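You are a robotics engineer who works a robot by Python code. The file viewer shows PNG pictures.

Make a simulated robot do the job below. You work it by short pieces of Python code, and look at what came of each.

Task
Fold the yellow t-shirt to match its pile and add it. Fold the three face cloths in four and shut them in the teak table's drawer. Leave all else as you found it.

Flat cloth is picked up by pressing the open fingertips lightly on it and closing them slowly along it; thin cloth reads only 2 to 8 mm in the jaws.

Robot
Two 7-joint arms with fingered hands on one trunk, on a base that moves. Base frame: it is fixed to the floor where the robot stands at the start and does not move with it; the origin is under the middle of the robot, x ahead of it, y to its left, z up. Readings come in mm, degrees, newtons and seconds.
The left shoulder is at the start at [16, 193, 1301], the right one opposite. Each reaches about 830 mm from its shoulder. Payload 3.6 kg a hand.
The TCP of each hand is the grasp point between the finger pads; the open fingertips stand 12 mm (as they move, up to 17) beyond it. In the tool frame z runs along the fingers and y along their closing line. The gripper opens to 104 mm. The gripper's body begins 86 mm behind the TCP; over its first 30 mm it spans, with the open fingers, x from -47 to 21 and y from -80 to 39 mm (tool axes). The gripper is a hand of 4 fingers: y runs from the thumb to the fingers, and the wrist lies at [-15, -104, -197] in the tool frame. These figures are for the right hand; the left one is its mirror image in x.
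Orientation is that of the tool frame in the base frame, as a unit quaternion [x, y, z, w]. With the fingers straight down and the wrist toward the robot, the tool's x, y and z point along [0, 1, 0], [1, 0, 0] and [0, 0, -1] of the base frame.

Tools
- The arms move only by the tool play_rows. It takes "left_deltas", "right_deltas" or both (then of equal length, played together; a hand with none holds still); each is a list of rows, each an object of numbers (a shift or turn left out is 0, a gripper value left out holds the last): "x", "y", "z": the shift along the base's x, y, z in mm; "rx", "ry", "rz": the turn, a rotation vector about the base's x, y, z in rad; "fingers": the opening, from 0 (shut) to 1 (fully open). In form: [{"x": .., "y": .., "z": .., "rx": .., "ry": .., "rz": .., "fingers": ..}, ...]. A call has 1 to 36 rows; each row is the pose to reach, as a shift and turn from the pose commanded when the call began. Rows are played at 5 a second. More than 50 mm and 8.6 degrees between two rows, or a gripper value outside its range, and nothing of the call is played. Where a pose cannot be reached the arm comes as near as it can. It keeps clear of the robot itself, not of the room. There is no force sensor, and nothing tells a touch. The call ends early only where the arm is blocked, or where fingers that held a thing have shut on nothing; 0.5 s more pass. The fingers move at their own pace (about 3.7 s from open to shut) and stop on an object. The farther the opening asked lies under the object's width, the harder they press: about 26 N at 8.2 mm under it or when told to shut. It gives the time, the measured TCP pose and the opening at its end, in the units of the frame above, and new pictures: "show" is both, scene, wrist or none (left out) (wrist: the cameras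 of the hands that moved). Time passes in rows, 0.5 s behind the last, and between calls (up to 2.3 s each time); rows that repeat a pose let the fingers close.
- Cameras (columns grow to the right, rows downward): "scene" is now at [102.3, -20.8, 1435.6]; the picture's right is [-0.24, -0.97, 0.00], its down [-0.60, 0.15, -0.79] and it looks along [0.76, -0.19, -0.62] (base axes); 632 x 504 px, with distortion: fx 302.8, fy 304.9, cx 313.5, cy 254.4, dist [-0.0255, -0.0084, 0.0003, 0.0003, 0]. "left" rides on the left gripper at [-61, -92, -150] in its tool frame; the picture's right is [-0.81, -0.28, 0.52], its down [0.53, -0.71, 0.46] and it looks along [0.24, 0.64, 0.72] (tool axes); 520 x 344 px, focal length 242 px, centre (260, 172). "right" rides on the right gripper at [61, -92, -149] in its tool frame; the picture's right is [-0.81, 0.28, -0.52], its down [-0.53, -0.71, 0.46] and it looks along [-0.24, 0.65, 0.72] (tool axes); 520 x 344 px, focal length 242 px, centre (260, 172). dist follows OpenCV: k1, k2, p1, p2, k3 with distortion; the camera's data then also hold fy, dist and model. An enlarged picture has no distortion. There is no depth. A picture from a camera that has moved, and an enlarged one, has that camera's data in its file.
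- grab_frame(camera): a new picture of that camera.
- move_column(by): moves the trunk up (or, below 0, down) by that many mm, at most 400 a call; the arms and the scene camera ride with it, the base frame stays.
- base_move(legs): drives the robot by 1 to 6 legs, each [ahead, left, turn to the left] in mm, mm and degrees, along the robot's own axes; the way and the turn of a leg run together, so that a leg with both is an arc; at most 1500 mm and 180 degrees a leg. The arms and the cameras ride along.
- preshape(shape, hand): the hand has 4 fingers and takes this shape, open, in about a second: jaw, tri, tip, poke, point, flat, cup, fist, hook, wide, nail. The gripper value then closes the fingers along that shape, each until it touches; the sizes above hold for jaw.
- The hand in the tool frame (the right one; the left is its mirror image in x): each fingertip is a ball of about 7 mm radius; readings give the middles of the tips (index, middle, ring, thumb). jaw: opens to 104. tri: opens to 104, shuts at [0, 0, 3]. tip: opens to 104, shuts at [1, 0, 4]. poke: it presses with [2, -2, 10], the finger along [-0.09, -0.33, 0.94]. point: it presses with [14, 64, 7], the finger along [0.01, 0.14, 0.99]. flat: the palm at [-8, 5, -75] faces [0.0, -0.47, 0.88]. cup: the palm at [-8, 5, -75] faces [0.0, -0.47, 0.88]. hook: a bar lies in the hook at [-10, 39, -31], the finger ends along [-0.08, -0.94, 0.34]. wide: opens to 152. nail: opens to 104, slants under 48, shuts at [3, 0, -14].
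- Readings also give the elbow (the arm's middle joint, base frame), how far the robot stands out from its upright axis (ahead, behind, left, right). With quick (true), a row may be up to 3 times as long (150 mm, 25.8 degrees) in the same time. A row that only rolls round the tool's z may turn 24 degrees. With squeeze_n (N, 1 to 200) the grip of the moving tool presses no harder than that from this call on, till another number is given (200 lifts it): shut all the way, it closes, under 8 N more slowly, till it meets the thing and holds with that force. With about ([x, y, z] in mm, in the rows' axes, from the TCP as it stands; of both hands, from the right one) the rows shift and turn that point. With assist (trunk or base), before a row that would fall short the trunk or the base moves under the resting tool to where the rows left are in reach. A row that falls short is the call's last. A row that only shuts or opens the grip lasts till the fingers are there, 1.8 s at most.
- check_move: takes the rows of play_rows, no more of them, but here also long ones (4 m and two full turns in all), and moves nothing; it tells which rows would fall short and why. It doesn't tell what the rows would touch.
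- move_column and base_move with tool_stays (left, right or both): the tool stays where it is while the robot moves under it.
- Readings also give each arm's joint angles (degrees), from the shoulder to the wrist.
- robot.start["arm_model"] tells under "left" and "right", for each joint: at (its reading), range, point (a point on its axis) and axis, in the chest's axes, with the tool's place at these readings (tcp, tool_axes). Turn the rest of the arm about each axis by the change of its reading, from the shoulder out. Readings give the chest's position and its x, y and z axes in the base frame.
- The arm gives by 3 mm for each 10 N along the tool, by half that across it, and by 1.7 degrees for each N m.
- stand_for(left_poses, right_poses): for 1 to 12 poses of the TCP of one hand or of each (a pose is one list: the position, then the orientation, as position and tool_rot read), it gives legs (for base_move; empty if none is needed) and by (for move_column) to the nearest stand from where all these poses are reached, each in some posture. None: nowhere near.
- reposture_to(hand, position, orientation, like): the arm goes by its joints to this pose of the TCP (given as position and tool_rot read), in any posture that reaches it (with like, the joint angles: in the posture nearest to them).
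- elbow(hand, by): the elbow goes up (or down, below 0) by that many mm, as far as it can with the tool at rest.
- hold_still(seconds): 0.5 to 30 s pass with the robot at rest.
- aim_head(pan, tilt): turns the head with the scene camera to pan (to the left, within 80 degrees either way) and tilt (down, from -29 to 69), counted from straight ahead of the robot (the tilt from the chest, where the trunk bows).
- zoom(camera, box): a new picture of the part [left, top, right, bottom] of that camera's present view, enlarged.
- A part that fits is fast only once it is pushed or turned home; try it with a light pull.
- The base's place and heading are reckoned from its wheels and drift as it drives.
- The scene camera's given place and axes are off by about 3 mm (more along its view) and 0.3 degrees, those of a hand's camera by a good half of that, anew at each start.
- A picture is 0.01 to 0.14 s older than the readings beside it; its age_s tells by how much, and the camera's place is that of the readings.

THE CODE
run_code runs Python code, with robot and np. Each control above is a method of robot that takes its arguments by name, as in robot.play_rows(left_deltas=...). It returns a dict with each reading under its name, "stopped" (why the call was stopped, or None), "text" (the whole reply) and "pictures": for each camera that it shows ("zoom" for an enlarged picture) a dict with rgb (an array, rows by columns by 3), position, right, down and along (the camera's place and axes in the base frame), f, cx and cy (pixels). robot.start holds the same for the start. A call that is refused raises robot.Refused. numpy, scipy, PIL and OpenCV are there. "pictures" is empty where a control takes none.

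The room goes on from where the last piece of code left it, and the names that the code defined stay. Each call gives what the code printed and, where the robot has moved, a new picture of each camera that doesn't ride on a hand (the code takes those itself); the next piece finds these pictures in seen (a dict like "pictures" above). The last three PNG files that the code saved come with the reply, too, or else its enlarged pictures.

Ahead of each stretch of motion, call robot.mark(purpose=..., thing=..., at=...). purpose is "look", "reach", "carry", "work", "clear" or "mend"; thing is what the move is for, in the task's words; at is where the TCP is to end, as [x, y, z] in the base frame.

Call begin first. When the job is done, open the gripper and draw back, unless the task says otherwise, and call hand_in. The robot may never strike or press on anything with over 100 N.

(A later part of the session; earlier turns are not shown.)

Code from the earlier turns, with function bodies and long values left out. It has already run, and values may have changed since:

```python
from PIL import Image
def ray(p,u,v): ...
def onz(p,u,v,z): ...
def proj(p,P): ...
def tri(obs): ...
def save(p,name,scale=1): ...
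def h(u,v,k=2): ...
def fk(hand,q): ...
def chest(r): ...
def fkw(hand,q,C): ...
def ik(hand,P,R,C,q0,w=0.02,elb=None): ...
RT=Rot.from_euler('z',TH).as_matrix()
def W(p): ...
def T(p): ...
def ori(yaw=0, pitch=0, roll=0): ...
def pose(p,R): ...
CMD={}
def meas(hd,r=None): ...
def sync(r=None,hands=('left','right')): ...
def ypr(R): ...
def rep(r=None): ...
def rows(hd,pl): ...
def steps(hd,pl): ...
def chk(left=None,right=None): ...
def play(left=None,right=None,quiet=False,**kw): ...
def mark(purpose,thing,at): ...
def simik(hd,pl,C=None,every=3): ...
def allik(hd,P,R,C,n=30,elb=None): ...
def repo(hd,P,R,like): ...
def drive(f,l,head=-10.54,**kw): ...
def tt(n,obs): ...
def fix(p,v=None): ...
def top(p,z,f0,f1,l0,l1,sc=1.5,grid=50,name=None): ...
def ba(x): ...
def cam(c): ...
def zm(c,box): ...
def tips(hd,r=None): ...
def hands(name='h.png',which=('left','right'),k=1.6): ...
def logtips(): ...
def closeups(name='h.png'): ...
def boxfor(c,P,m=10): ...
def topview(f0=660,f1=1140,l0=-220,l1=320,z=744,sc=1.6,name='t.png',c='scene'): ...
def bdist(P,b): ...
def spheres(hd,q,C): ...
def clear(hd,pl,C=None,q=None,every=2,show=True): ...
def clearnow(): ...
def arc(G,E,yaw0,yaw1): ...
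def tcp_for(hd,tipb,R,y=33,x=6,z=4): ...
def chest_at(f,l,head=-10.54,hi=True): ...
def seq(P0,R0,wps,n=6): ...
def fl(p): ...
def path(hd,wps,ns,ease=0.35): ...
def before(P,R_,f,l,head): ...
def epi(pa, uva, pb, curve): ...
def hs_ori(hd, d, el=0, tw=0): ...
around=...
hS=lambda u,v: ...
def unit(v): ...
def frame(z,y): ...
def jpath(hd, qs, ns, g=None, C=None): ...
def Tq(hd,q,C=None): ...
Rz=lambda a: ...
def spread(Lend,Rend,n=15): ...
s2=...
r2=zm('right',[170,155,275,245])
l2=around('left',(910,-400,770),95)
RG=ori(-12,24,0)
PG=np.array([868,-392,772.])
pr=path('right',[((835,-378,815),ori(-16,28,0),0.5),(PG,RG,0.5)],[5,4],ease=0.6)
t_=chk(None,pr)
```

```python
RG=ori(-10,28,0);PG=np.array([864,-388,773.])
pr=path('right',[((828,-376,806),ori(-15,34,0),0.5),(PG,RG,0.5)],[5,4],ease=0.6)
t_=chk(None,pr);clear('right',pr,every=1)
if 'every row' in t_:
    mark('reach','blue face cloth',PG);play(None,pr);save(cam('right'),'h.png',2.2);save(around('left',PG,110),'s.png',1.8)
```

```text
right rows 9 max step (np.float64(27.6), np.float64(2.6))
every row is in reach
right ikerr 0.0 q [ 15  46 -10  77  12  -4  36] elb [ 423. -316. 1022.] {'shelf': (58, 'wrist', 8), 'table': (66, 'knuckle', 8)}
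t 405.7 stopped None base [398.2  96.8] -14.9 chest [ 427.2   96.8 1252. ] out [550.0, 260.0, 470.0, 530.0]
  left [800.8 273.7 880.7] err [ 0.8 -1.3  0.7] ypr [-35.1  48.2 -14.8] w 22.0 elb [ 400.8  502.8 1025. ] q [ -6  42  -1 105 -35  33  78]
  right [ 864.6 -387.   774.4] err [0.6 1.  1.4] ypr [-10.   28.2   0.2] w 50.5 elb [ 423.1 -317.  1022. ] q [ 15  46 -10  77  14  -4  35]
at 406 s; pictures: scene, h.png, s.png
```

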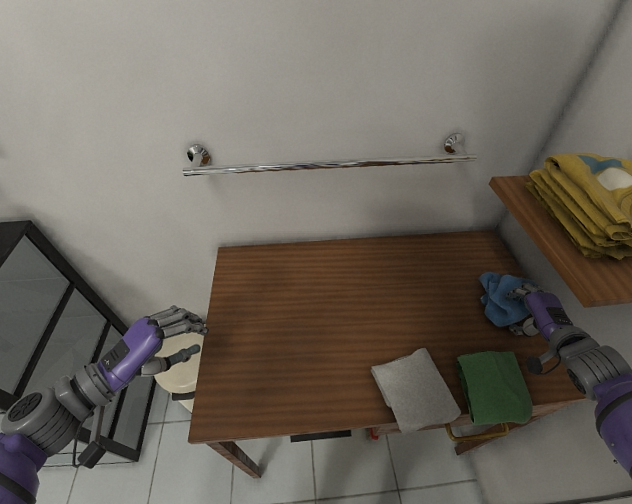

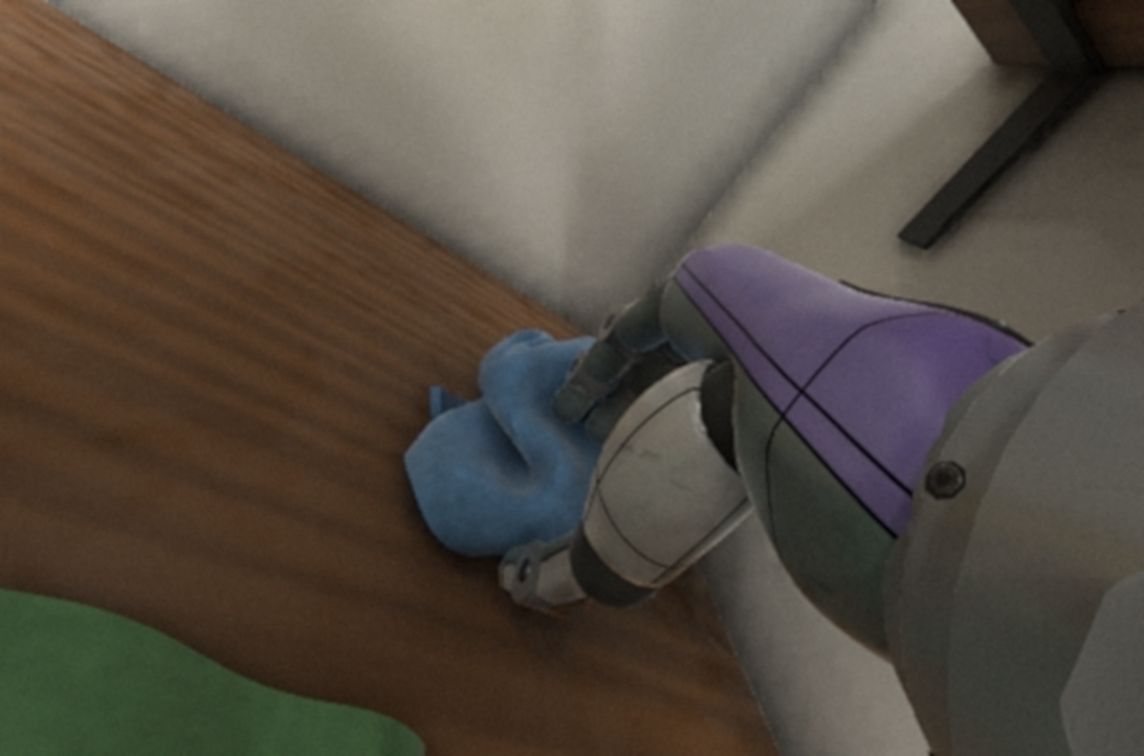

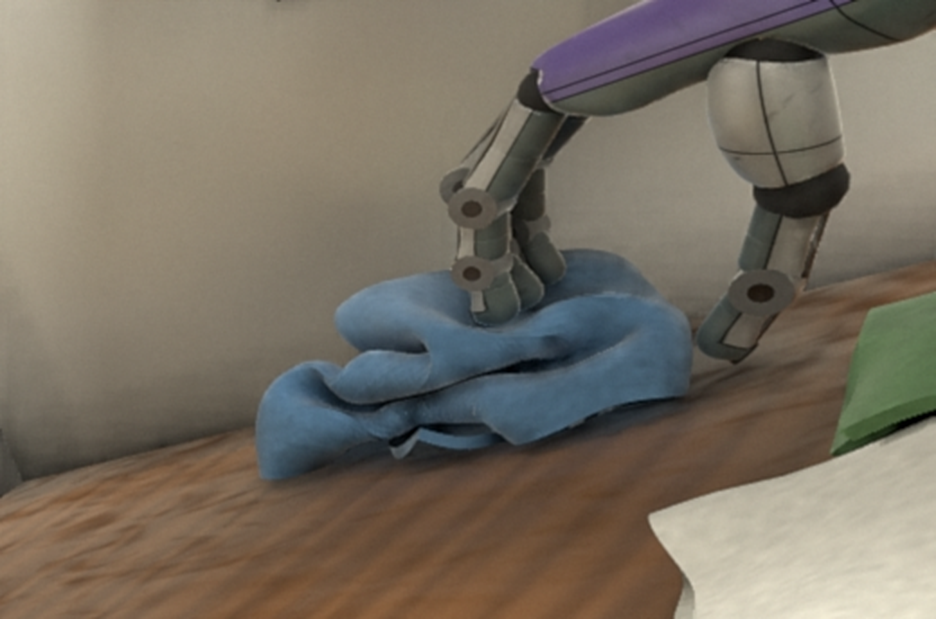

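```python
PG=np.array([869,-388,767.]);RG=ori(-10,22,0)
pr=path('right',[(PG,RG,0.35),(PG,RG,0.0)],[3,7],ease=0)
pr=[(PG if i>=2 else p_,R_,g) for i,(p_,R_,g) in enumerate(pr)]
mark('work','blue face cloth',PG);play(None,pr);save(around('left',PG,110),'h.png',1.8)
pr=path('right',[((885,-370,840),ori(-12,42,0),0),((900,-270,885),ori(-10,48,0),0),((900,-140,955),ori(2,48,0),0),((890,50,1060),ori(22,50,0),0)],[5,5,5,8],ease=0.6)
t_=chk(None,pr);clear('right',pr,every=1)
```

```text
t 410.0 stopped None base [398.2  96.8] -14.9 chest [ 427.1   97.  1252. ] out [540.0, 260.0, 470.0, 530.0]
  left [800.8 273.8 880.8] err [ 0.8 -1.2  0.8] ypr [-35.2  48.3 -14.9] w 22.0 elb [ 400.8  502.8 1025. ] q [ -6  42  -1 105 -35  33  78]
  right [ 869.2 -387.6  768. ] err [0.2 0.4 1. ] ypr [-10.1  22.3   0.2] w 6.8 elb [ 441.3 -332.9 1039. ] q [ 20  50 -18  76  19 -10  37]
right rows 23 max step (np.float64(32.6), np.float64(4.0))
every row is in reach
right ikerr 0.0 q [ 28  17 -26 132   3 -43  16] elb [ 490. -178.  948.] {'shelf': (24, 'wrist', 10), 'table': (69, 'knuckle', 0)}
at 410 s; pictures: scene, h.png
```

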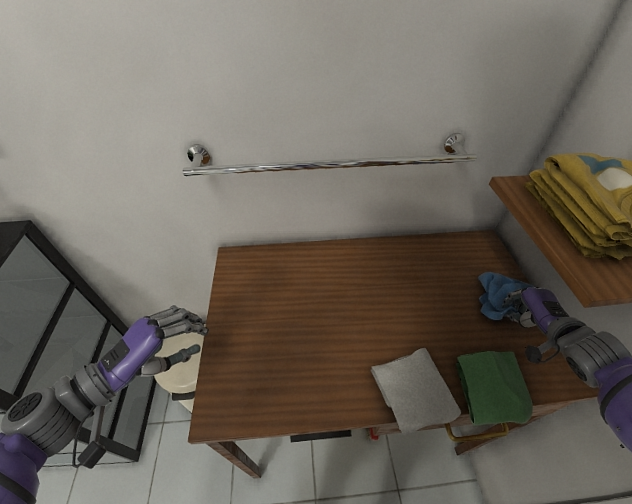

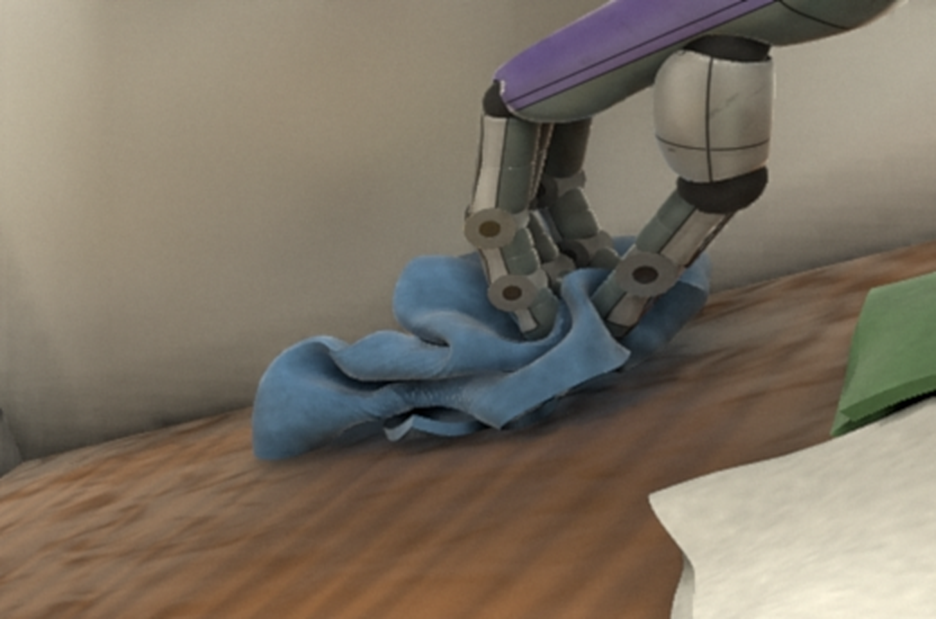

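```python
pr=path('right',[((885,-368,828),ori(-12,42,0),0),((903,-262,865),ori(-12,49,0),0),((903,-125,945),ori(0,49,0),0),((890,50,1060),ori(22,50,0),0)],[5,5,5,8],ease=0.6)
t_=chk(None,pr);clear('right',pr,every=1)
if 'every row' in t_:
    mark('carry','blue face cloth',pr[-1][0]);play(None,pr);hands()
```

```text
right rows 23 max step (np.float64(33.9), np.float64(4.0))
every row is in reach
right ikerr 0.0 q [ 27  14 -24 132   5 -44  12] elb [ 486. -167.  945.] {'shelf': (45, 'wrist', 7), 'table': (68, 'knuckle', 0)}
t 415.1 stopped None base [398.2  96.8] -14.9 chest [ 427.    97.  1252.2] out [520.0, 260.0, 470.0, 330.0]
  left [800.8 273.9 880.7] err [ 0.8 -1.1  0.7] ypr [-35.2  48.3 -14.9] w 22.0 elb [ 400.8  502.8 1025. ] q [ -6  42  -1 105 -35  33  78]
  right [ 890.    50.6 1060.7] err [-0.   0.6  0.7] ypr [21.8 50.   0.2] w 5.3 elb [ 489.  -173.5  947. ] q [ 27  16 -26 132   4 -44  15]
at 415 s; pictures: scene, h.png
```

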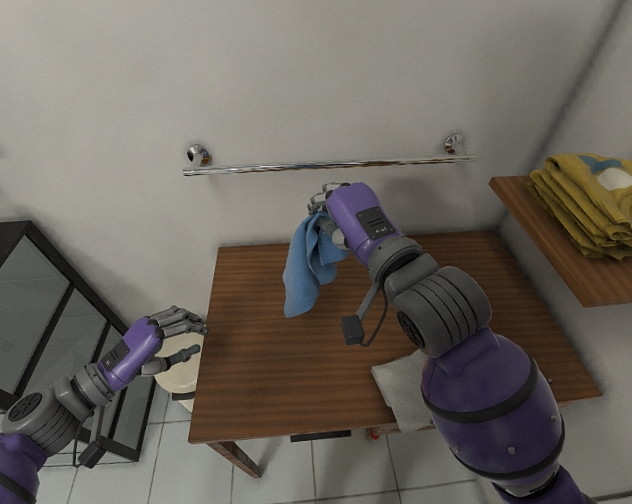

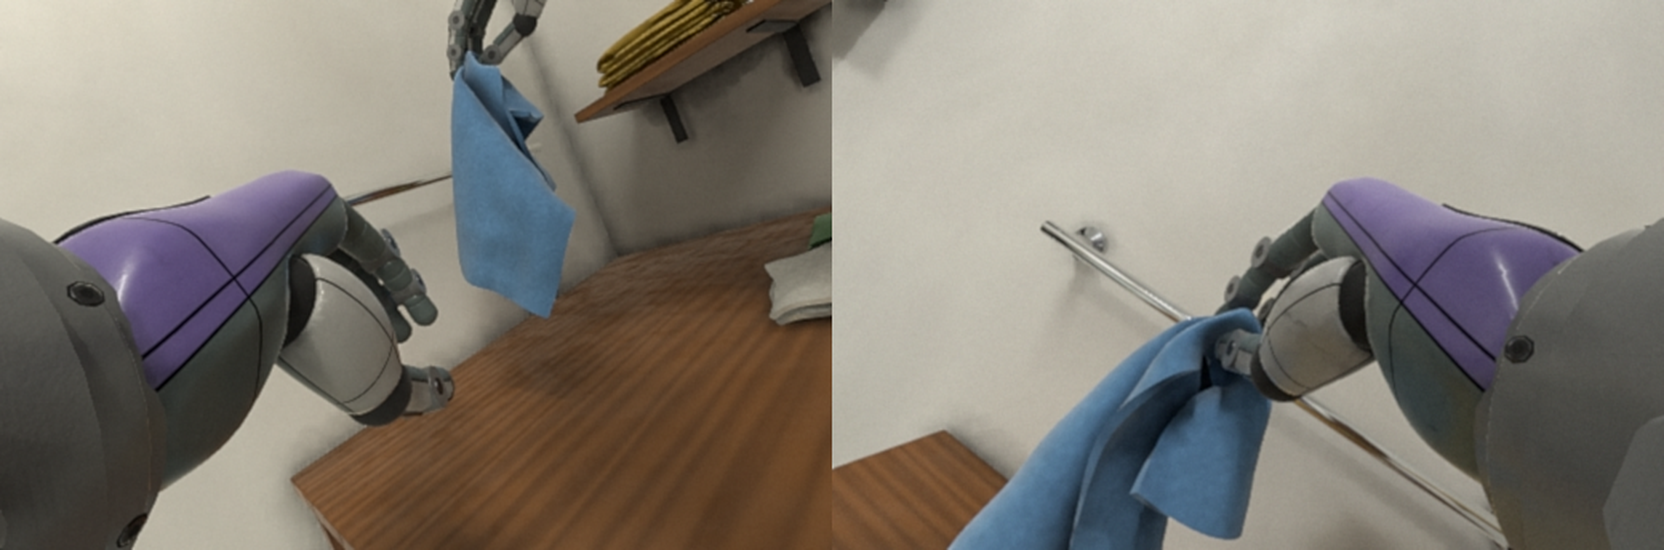

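```python
s2=around('scene',(895,50,955),135);l2=around('left',(895,50,945),125);r2=zm('right',[70,150,300,344]);save(s2,'s.png',2);save(l2,'h.png',2.4);save(r2,'t.png',2.4)
```

```text
at 417 s; pictures: s.png, h.png, t.png
```

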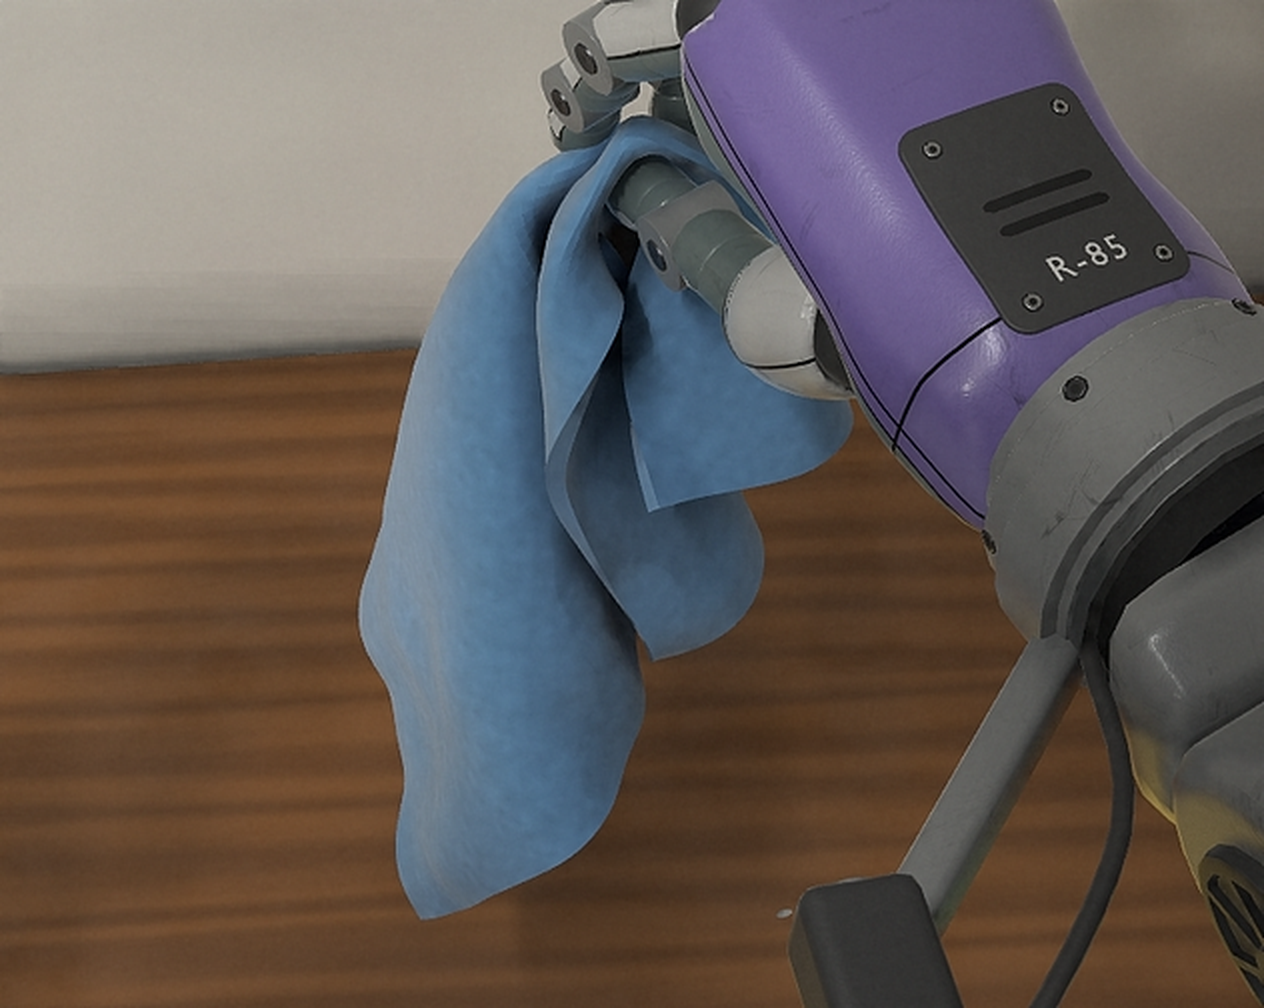

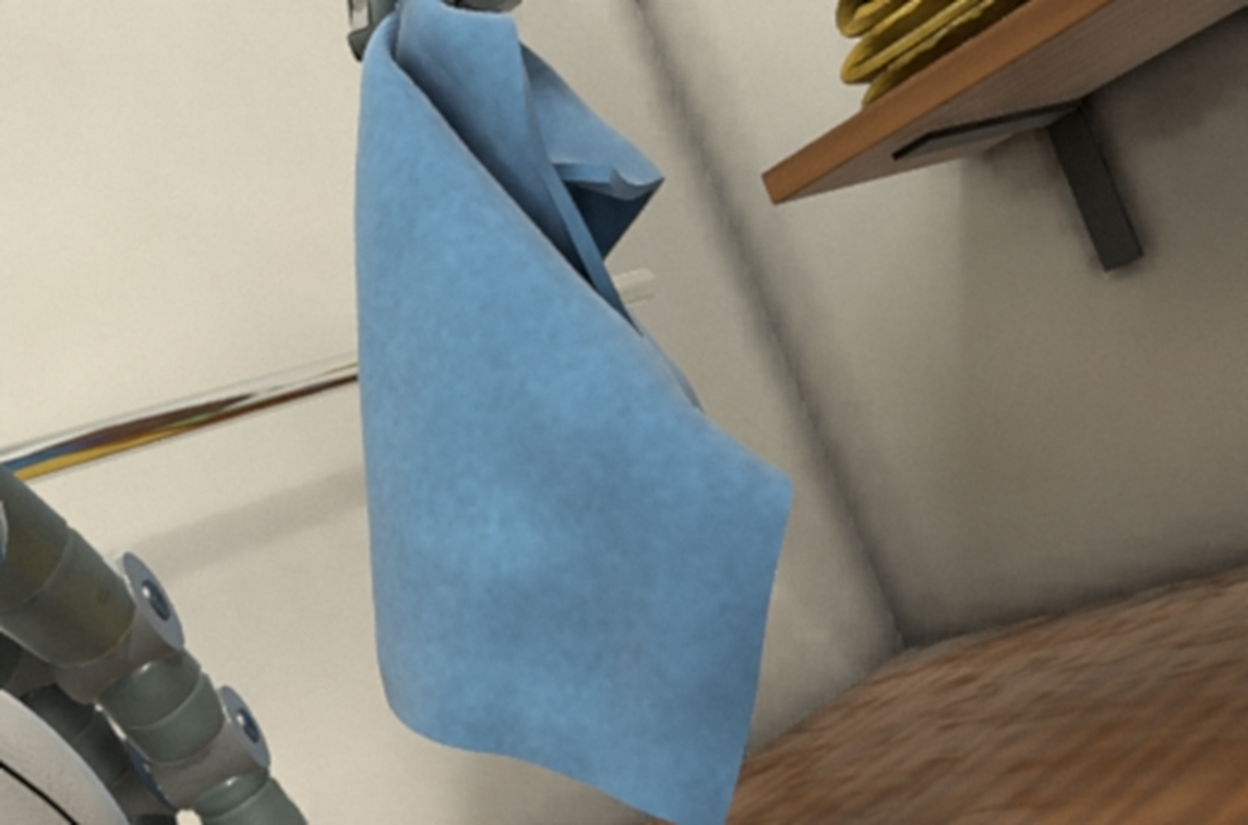

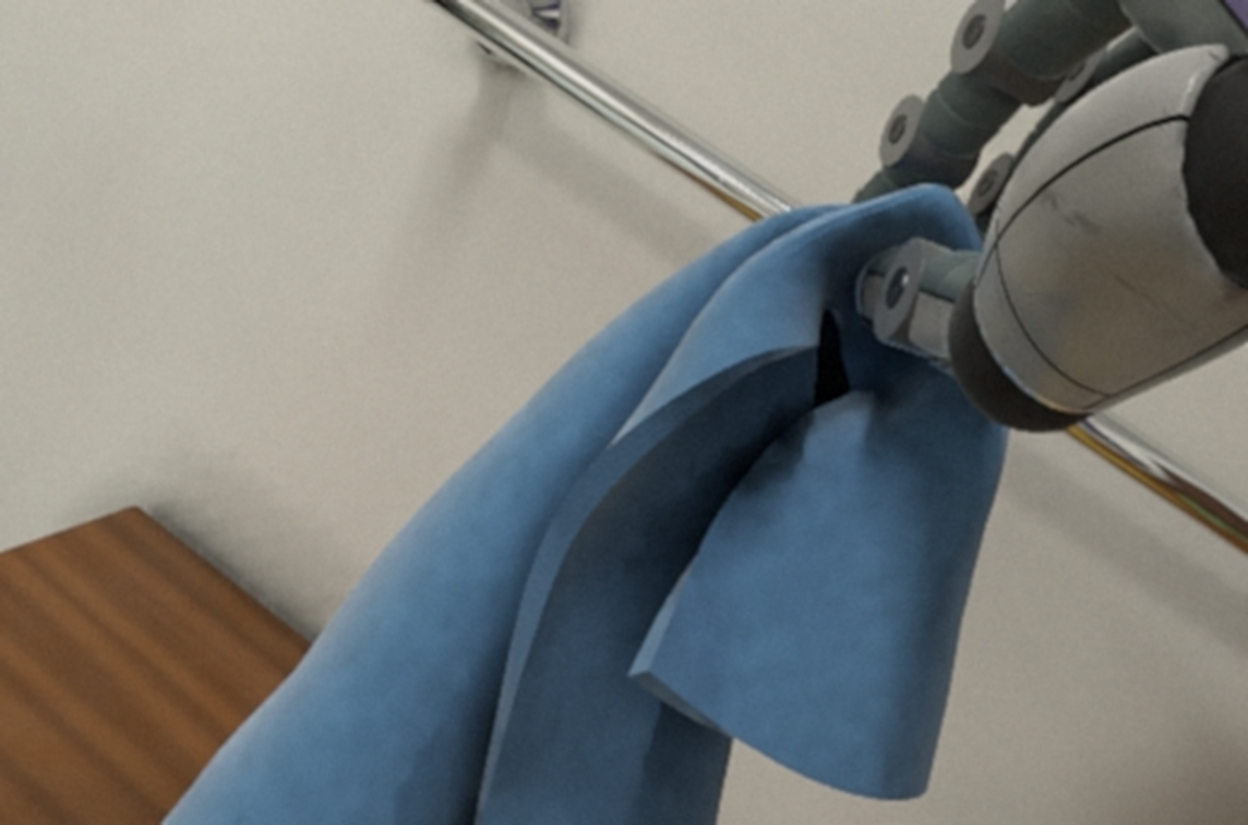

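```python
c1=tt('c1',[(s2,*h(651,510)),(r2,*h(634,673,2.4)),(l2,*h(613,175,2.4))])
e=[h(u,v,2.4) for u,v in [(638,670),(665,610),(700,548),(740,480),(790,428),(860,395)]]
for uv in [(640,460),(630,410),(623,350)]: print('c1a',epi(s2,h(*uv),r2,e))
e=[h(u,v,2.4) for u,v in [(634,676),(690,715),(750,750),(820,785),(880,798),(925,795)]]
for uv in [(700,499),(750,490),(800,475),(835,450)]: print('c1b',epi(s2,h(*uv),r2,e))
e=[h(u,v,2.4) for u,v in [(815,348),(740,370),(660,415),(590,475),(540,560),(510,660),(485,800)]]
for uv in [(620,320),(590,385),(560,450),(558,500),(585,555)]: print('c2 edge',epi(s2,h(*uv),r2,e))
l3=around('left',(880,80,830),70);s3=around('scene',(880,80,830),70);save(l3,'h.png',2);save(s3,'s.png',1.6)
```

```text
c1 [850.3  53.8 997.4] [0.8 1.  0.4]
c1a (array([ 849.2,   55.9, 1014.4]), 0.0)
c1a (array([ 858.4,   57.2, 1020. ]), 0.0)
c1a (array([ 870.5,   57.6, 1025.7]), 0.0)
c1b (array([851.5,  42.4, 997.9]), 0.0)
c1b (array([852.2,  31.6, 999.1]), 0.1)
c1b (array([ 853.7,   20.6, 1001.2]), 0.0)
c1b (array([ 858.5,   12.4, 1003.3]), 0.0)
c2 edge (array([ 858.5,   59.4, 1046.8]), 0.1)
c2 edge (array([ 848.7,   66.3, 1038.6]), 0.0)
c2 edge (array([ 845.8,   72.8, 1022.9]), 0.1)
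c2 edge (array([ 845.1,   73.4, 1008. ]), 0.0)
c2 edge (array([847.9,  67.6, 985.7]), 0.0)
at 419 s; pictures: h.png, s.png
```

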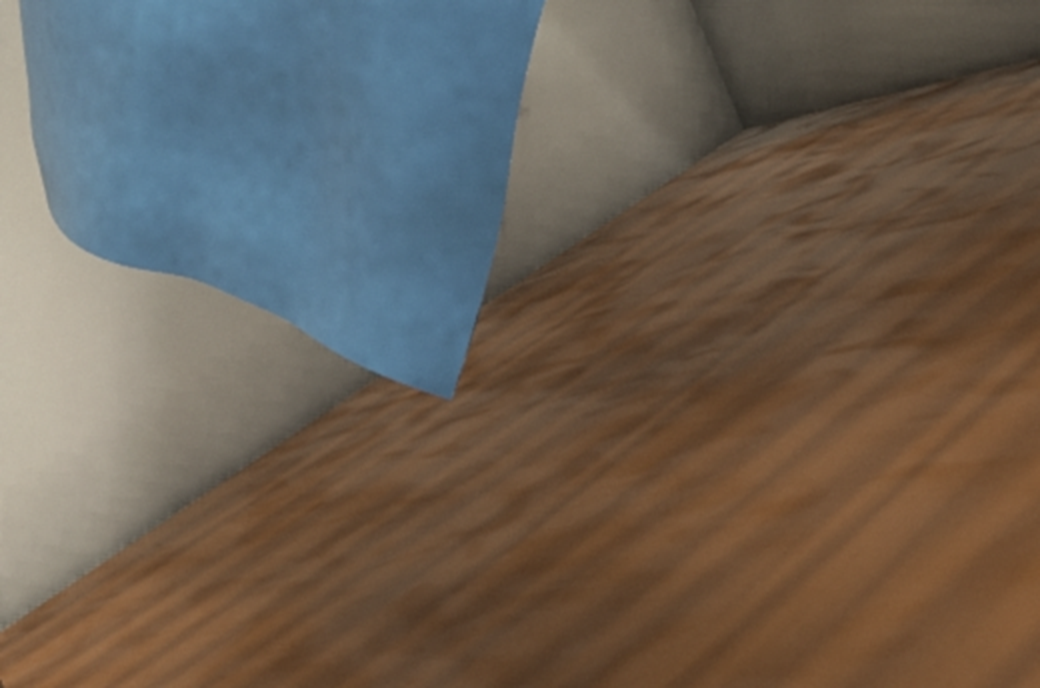

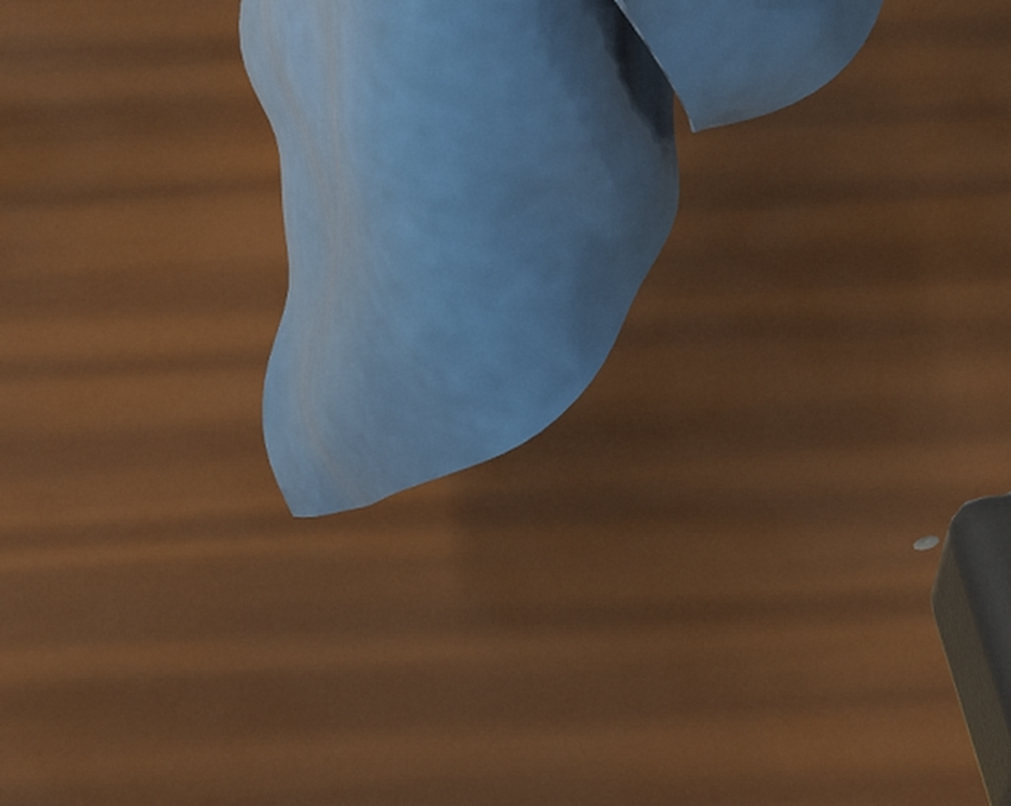

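```python
print(tt('lobe',[(s2,*h(425,918)),(l2,*h(790,487,2.4))]))
print(tt('tip?',[(s3,*h(296,516,1.6)),(l3,*h(452,397))]))
def ray(p,u,v):
    d=np.array(p['along'])+np.array(p['right'])*(u-p['cx'])/p['f']+np.array(p['down'])*(v-p['cy'])/p.get('fy',p['f']);return T(np.array(p['position'])),RT.T@unit(d)
o,d=ray(l3,*h(452,397))
for l_ in (120,100,80,60): print((o+d*(l_-o[1])/d[1]).round())
e=[h(u,v,1.6) for u,v in [(296,516),(263,410),(288,280),(278,140),(240,40)]]
for uv in [(370,370),(290,320),(190,278),(110,263)]: print('far edge',epi(l3,h(*uv),s3,e))
e=[h(u,v,1.6) for u,v in [(296,516),(370,503),(500,455),(590,385),(640,290),(678,200)]]
for uv in [(475,320),(497,240),(515,130),(540,10)]: print('near edge',epi(l3,h(*uv),s3,e))
```

```text
lobe [805.4 107.3 906.9] [1.6 1.6]
[805.4 107.3 906.9]
tip? [856.9 117.5 833.3] [0.6 0.6]
[856.9 117.5 833.3]
[855. 120. 834.]
[873. 100. 827.]
[891.  80. 820.]
[909.  60. 813.]
Traceback (most recent call last):
  File "code176", line 8, in <module>
    for uv in [(370,370),(290,320),(190,278),(110,263)]: print('far edge',epi(l3,h(*uv),s3,e))
                                                                          ~~~^^^^^^^^^^^^^^^^
  File "code94", line 7, in epi
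    uv=c[i]+(c[i+1]-c[i])*t_;X,e=tri([(pa,*uva),(pb,*uv)])
                                 ~~~^^^^^^^^^^^^^^^^^^^^^^
  File "code2", line 25, in tri
    d=ray(p,u,v);M=np.eye(3)-np.outer(d,d);A+=M;b+=M@np.array(p['position'])
                   ~~~~~~~~~^~~~~~~~~~~~~~
ValueError: operands could not be broadcast together with shapes (3,3) (6,6)
at 419 s; pictures: none, as the robot has not moved
```

```python
import linecache,re
rayT=ray
found=[]
for k in list(linecache.cache):
    if k.startswith('code'):
        src=''.join(linecache.getlines(k))
        m=re.search(r'^def ray\(.*?(?=^\S)',src+'\nX',re.S|re.M)
        if m: found.append((k,m.group(0)))
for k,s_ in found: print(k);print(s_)
```

```text
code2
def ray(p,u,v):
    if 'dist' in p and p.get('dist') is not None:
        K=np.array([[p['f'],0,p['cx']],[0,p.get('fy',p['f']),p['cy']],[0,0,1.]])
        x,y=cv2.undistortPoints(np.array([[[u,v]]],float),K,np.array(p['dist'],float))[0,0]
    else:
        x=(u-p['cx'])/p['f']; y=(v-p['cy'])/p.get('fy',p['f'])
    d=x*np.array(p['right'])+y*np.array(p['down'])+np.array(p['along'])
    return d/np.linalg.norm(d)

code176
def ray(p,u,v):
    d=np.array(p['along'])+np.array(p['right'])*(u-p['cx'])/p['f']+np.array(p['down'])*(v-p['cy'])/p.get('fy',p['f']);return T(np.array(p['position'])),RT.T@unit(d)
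at 419 s; pictures: none, as the robot has not moved
```

```python
exec(found[0][1])
c3=tt('c3',[(s3,*h(296,516,1.6)),(l3,*h(452,397))])
e=[h(u,v,1.6) for u,v in [(296,516),(263,410),(288,280),(278,140),(240,40)]]
for uv in [(370,370),(290,320),(190,278),(110,263)]: print('far edge',epi(l3,h(*uv),s3,e))
e=[h(u,v,1.6) for u,v in [(296,516),(370,503),(500,455),(590,385),(640,290),(678,200)]]
for uv in [(475,320),(497,240),(515,130),(540,10)]: print('near edge',epi(l3,h(*uv),s3,e))
```

```text
c3 [856.9 117.5 833.3] [0.6 0.6]
far edge (array([869.7, 121.3, 842. ]), 0.0)
far edge (array([888.2, 116.7, 852.9]), 0.1)
far edge (array([909. , 117.1, 865.5]), 0.2)
far edge (array([924. , 122.6, 873.8]), 0.0)
near edge (array([849.1, 114. , 845.9]), 0.0)
near edge (array([842.8, 108.2, 857.8]), 0.0)
near edge (array([863.9,  64.1, 868.3]), 0.0)
near edge (array([846. ,  67.4, 889.7]), 0.0)
at 419 s; pictures: none, as the robot has not moved
```

```python
ef=unit(np.array([888.2,117.5,852.9])-c3);en=unit(np.array([842.8,108.2,857.8])-c3);nn=unit(np.cross(en,ef));print(ef,en,nn)
R0=CMD['right'][0].copy()
for da,R1 in [(-25,(885,70,1150)),(-32,(880,65,1150))]:
    R1=np.array(R1,float);PBp=R1+Rz(da)@(c3+20*ef+20*en-R0)
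    y_=Rz(da-8)@unit(nn*[1,1,0.5]);z_=Rz(da-8)@unit(ef*[1,1,0.72]);z_=unit(z_-y_*(z_@y_));RB=frame(z_,y_);print(PBp,z_,y_)
    pr=path('right',[(R1,ori(22+da,54),0)],[16],ease=1.0)
    pl=path('left',[(PBp-z_*85,RB,0.22)],[16],ease=0.7)
    chk(pl,pr);clear('right',pr);clear('left',pl);clear('left',path('left',[(PBp-z_*85,RB,0.22),(PBp,RB,0.22)],[16,6]))
```

```text
[ 0.8 -0.   0.5] [-0.5 -0.3  0.8] [-0.2  0.9  0.3]
[887.7 136.3 950.4] [ 0.8 -0.4  0.4] [0.4 0.9 0.1]
left rows 16 max step (np.float64(9.3), np.float64(6.1))
right rows 16 max step (np.float64(8.6), np.float64(1.6))
every row is in reach
right ikerr 0.0 q [ 28 -15 -36 134 -43 -60  15] elb [501.  -7. 953.] {}
left ikerr 0.0 q [  1 -19   1  82   2  55  78] elb [384. 190. 957.] {'table': (12, 'wrist', 12)}
left ikerr 0.0 q [ 11 -21  -2  80   7  49  69] elb [435. 177. 953.] {'table': (11, 'wrist', 12)}
[890.7 130.5 950.4] [ 0.8 -0.5  0.4] [0.5 0.9 0.1]
left rows 16 max step (np.float64(9.3), np.float64(6.0))
right rows 16 max step (np.float64(8.6), np.float64(2.0))
every row is in reach
right ikerr 0.0 q [ 25 -19 -38 131 -55 -59  18] elb [487.  20. 960.] {}
left ikerr 0.0 q [  2 -14  -1  83   1  52  83] elb [386. 218. 949.] {'table': (8, 'wrist', 14)}
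left ikerr 0.0 q [ 11 -19  -1  81   0  45  78] elb [434. 187. 950.] {'table': (7, 'wrist', 12)}
at 419 s; pictures: scene
```

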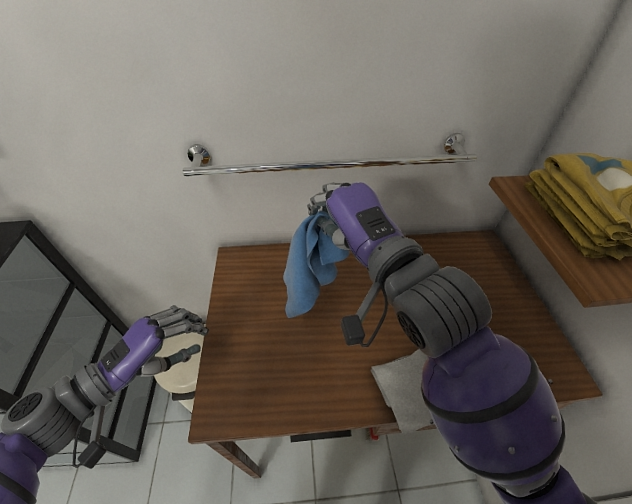

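```python
da=-28;R1=np.array([890,75,1178.]);PBp=R1+Rz(da)@(c3+20*ef+20*en-R0)
y_=Rz(da-10)@unit(nn*[1,1,0.3]);z_=Rz(da-10)@unit(ef*[1,1,0.66]);z_=unit(z_-y_*(z_@y_));RB=frame(z_,y_);print(PBp,z_,y_)
pr=path('right',[(R1,ori(22+da,54),0)],[17],ease=1.0)
pl=path('left',[(PBp-z_*85,RB,0.22)],[17],ease=0.7)
t_=chk(pl,pr);clear('right',pr);clear('left',pl);clear('left',path('left',[(PBp-z_*85,RB,0.22),(PBp,RB,0.22)],[16,6]))
if 'every row' in t_:
    mark('reach','blue face cloth',PBp);play(pl,pr);hands()
```

```text
[896.1 141.1 978.4] [ 0.8 -0.5  0.4] [0.5 0.9 0.1]
left rows 17 max step (np.float64(9.4), np.float64(5.8))
right rows 17 max step (np.float64(10.6), np.float64(1.7))
every row is in reach
right ikerr 0.0 q [ 33 -18 -37 132 -47 -66  15] elb [528.  11. 967.] {}
left ikerr 0.0 q [ -3 -18   0  95   1  41  82] elb [364. 199. 961.] {'table': (41, 'wrist', 12)}
left ikerr 0.0 q [  8 -21  -2  91   5  35  73] elb [420. 178. 955.] {'table': (37, 'wrist', 10)}
t 423.9 stopped None base [398.2  96.8] -14.9 chest [ 427.2   97.1 1251.9] out [520.0, 260.0, 310.0, 260.0]
  left [829.9 179.4 945.2] err [ 1.3 -0.9  0.4] ypr [  62.     4.6 -113.5] w 22.0 elb [413.3 342.4 940. ] q [  6  12 -32  95  57  58  43]
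  right [ 890.1   75.6 1178.7] err [0.1 0.6 0.7] ypr [-5.7 54.  -0.2] w 4.9 elb [615.5 -99.1 991. ] q [ 53   2 -50 132 -41 -87  36]
at 424 s; pictures: scene, h.png
```

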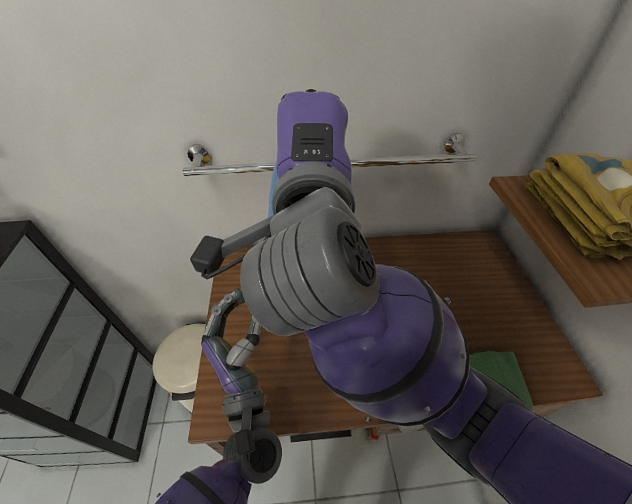

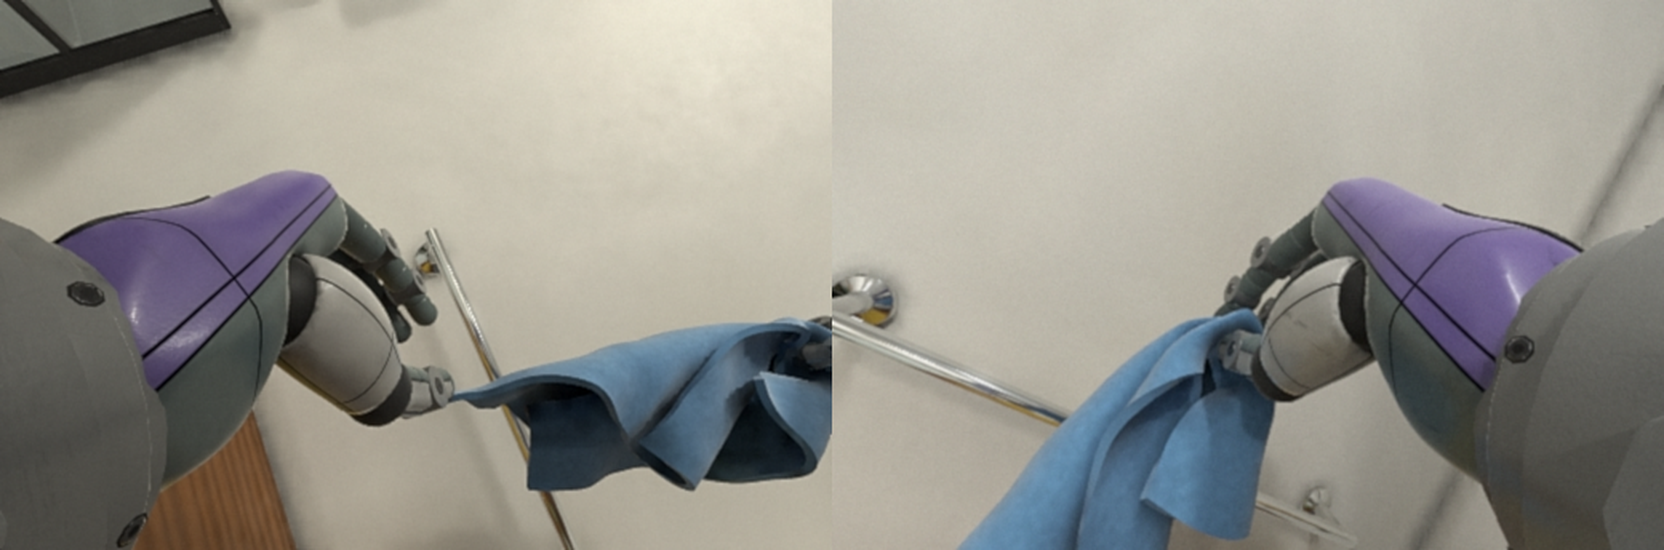

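```python
s2=around('scene',PBp,75);l2=around('left',PBp,55);save(s2,'s.png',1.6);save(l2,'h.png',2)
```

```text
at 425 s; pictures: s.png, h.png
```

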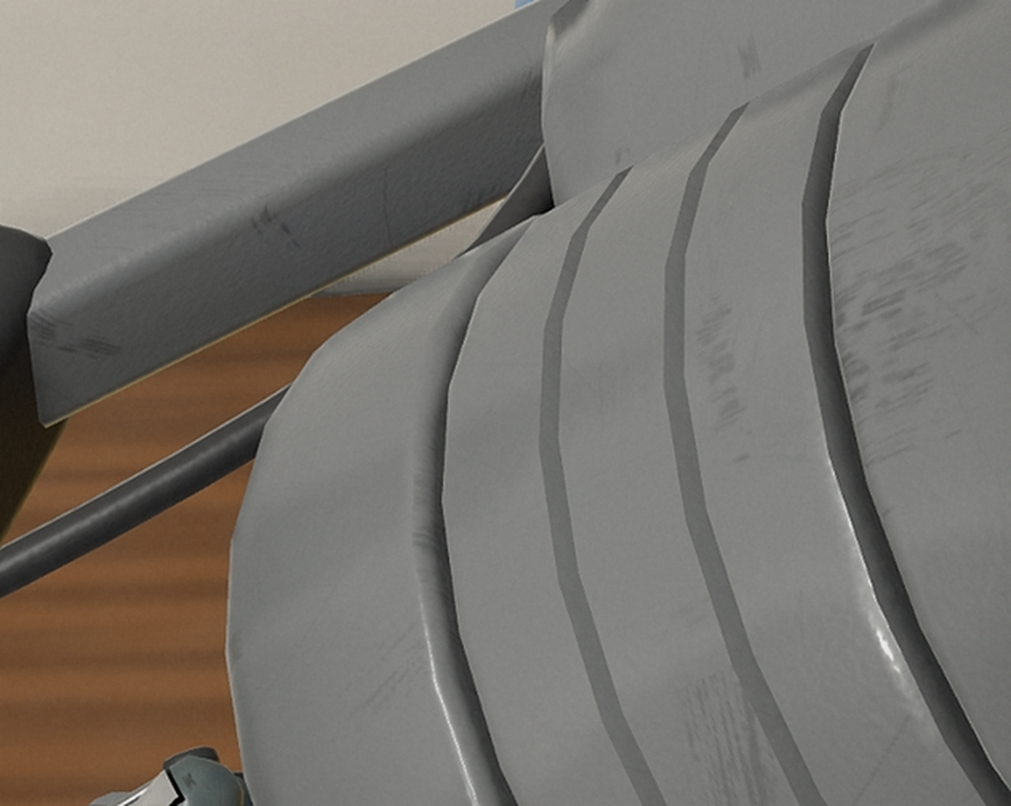

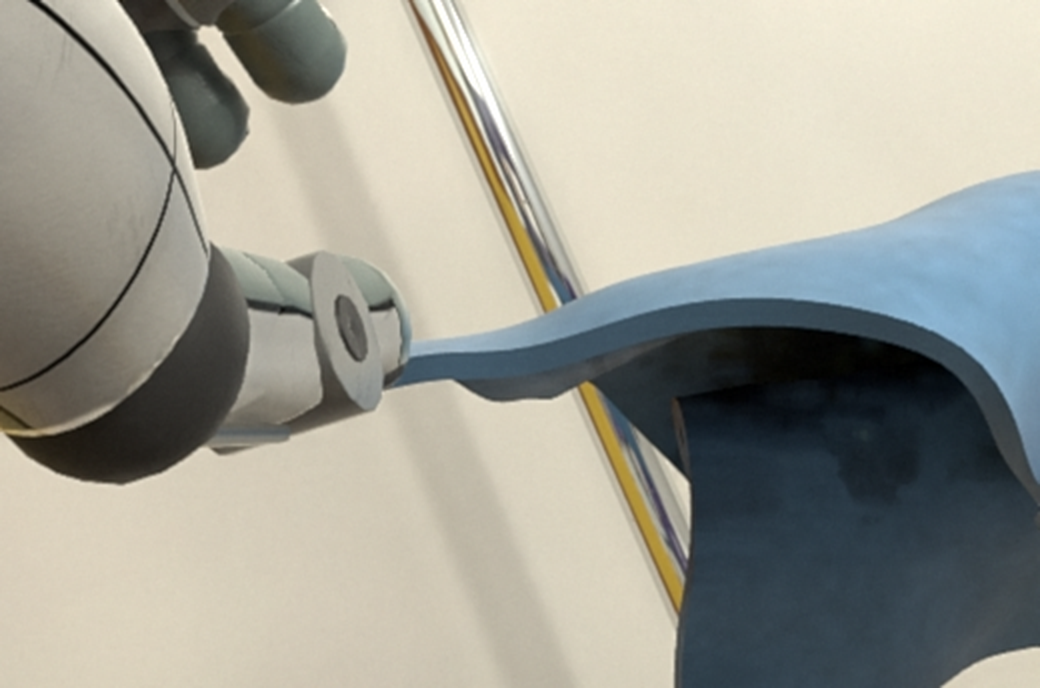

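```python
from PIL import ImageDraw
def overlay(p,pts,name,k=2,col=(255,0,0)):
    im=Image.fromarray(p['rgb']).resize((int(p['rgb'].shape[1]*k),int(p['rgb'].shape[0]*k)),Image.LANCZOS);d=ImageDraw.Draw(im)
    for n,P in pts.items():
        u,v=np.array(proj(p,W(P))).ravel()[:2];u=(u+.5)*k;v=(v+.5)*k;d.ellipse([u-4,v-4,u+4,v+4],outline=col,width=2);d.text((u+6,v-14),n,fill=col)
    im.save(name)
mv=lambda P:R1+Rz(da)@(np.array(P,float)-R0)
PTS={'c3':mv(c3),'n15':mv((849.1,114,845.9)),'n30':mv((842.8,108.2,857.8)),'lobe':mv((805.4,107.3,906.9)),'f15':mv((869.7,121.3,842)),'f36':mv((888.2,116.7,852.9)),'f60':mv((909,117.1,865.5)),'f80':mv((924,122.6,873.8)),'c1':mv(c1),'PB':PBp}
l2=zm('left',[240,170,520,344]);overlay(l2,PTS,'h.png',2.6)
```

```text
at 425 s; pictures: h.png
```

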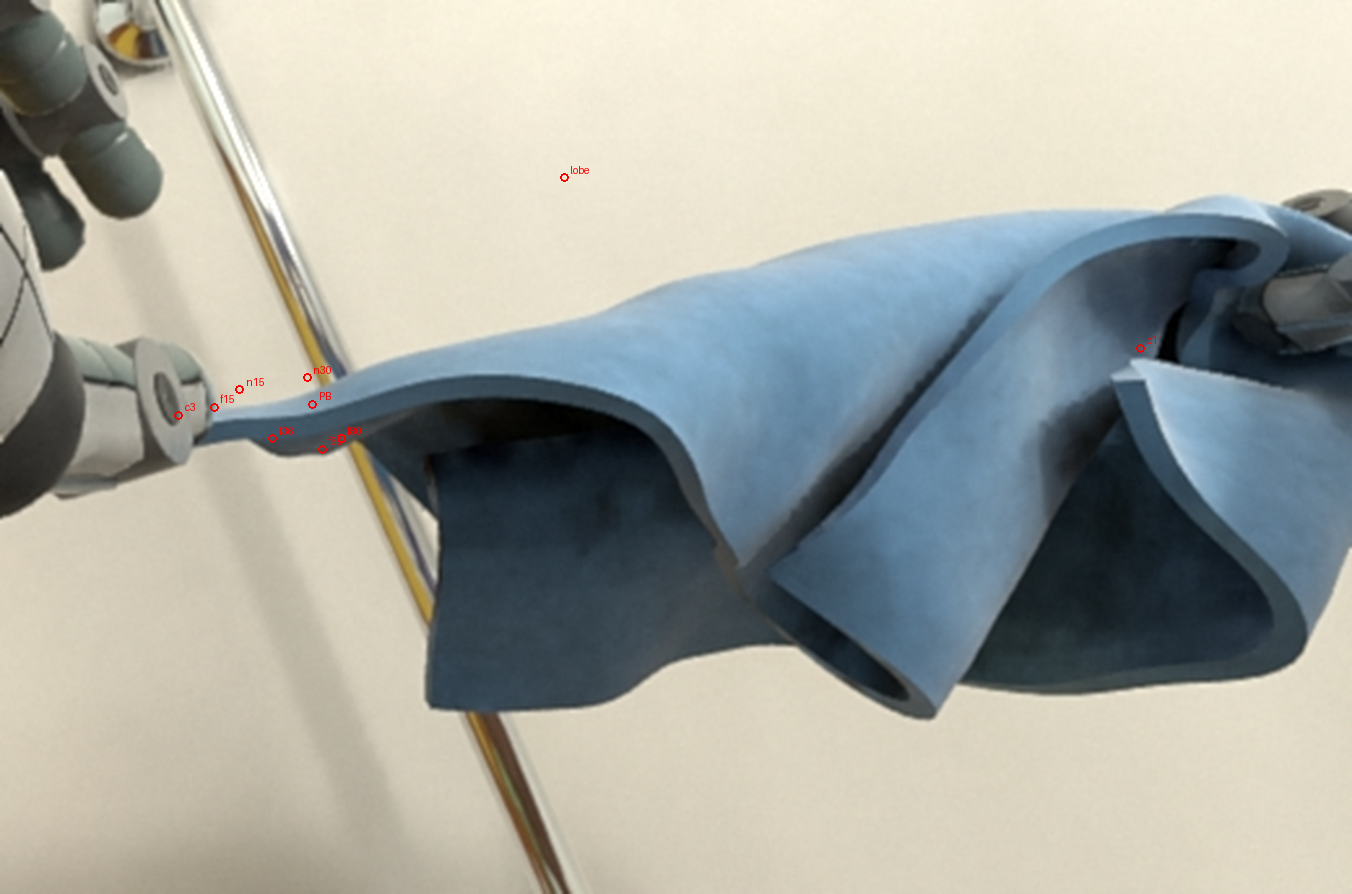

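```python
RB=Rz(6)@RB;zz=RB[:,2];PB=PBp-RB[:,1]*3.5+zz*1
pl=path('left',[(PB-zz*45,RB,0.23),(PB,RB,0.23)],[4,5],ease=0.6)
t_=chk(pl);clear('left',pl)
if 'every row' in t_:
    play(pl[:5]);la=around('left',PB,50)
    play(pl[5:]);lb=around('left',PB,45);overlay(la,PTS,'s.png',2);overlay(lb,PTS,'h.png',2)
```

```text
left rows 9 max step (np.float64(12.6), np.float64(1.5))
every row is in reach
left ikerr 0.0 q [ 16   1 -30  89  58  56  33] elb [463. 276. 932.] {'table': (50, 'wrist', 0)}
t 426.7 stopped None base [398.2  96.8] -14.9 chest [ 426.9   96.9 1252.5] out [520.0, 260.0, 270.0, 260.0]
  left [867.1 149.1 966. ] err [ 0.9 -0.9  1.2] ypr [  67.9    4.7 -113.5] w 23.6 elb [448.5 301.1 933. ] q [ 13   5 -34  91  61  61  33]
  right [ 889.9   75.6 1178.7] err [-0.1  0.6  0.7] ypr [-5.5 54.  -0.3] w 4.9 elb [614.5 -99.3 992. ] q [ 53   2 -50 132 -41 -87  37]
t 427.9 stopped None base [398.2  96.8] -14.9 chest [ 427.    96.9 1252.5] out [520.0, 260.0, 260.0, 260.0]
  left [896.5 136.7 979.5] err [ 0.9 -0.8  1. ] ypr [  67.9    4.7 -113.5] w 23.6 elb [470.8 284.9 932. ] q [ 18   2 -33  88  62  58  31]
  right [ 890.    75.5 1178.7] err [0.  0.5 0.7] ypr [-5.5 54.  -0.3] w 4.9 elb [614.5 -99.3 992. ] q [ 53   2 -50 132 -41 -87  37]
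at 428 s; pictures: scene, s.png, h.png
```

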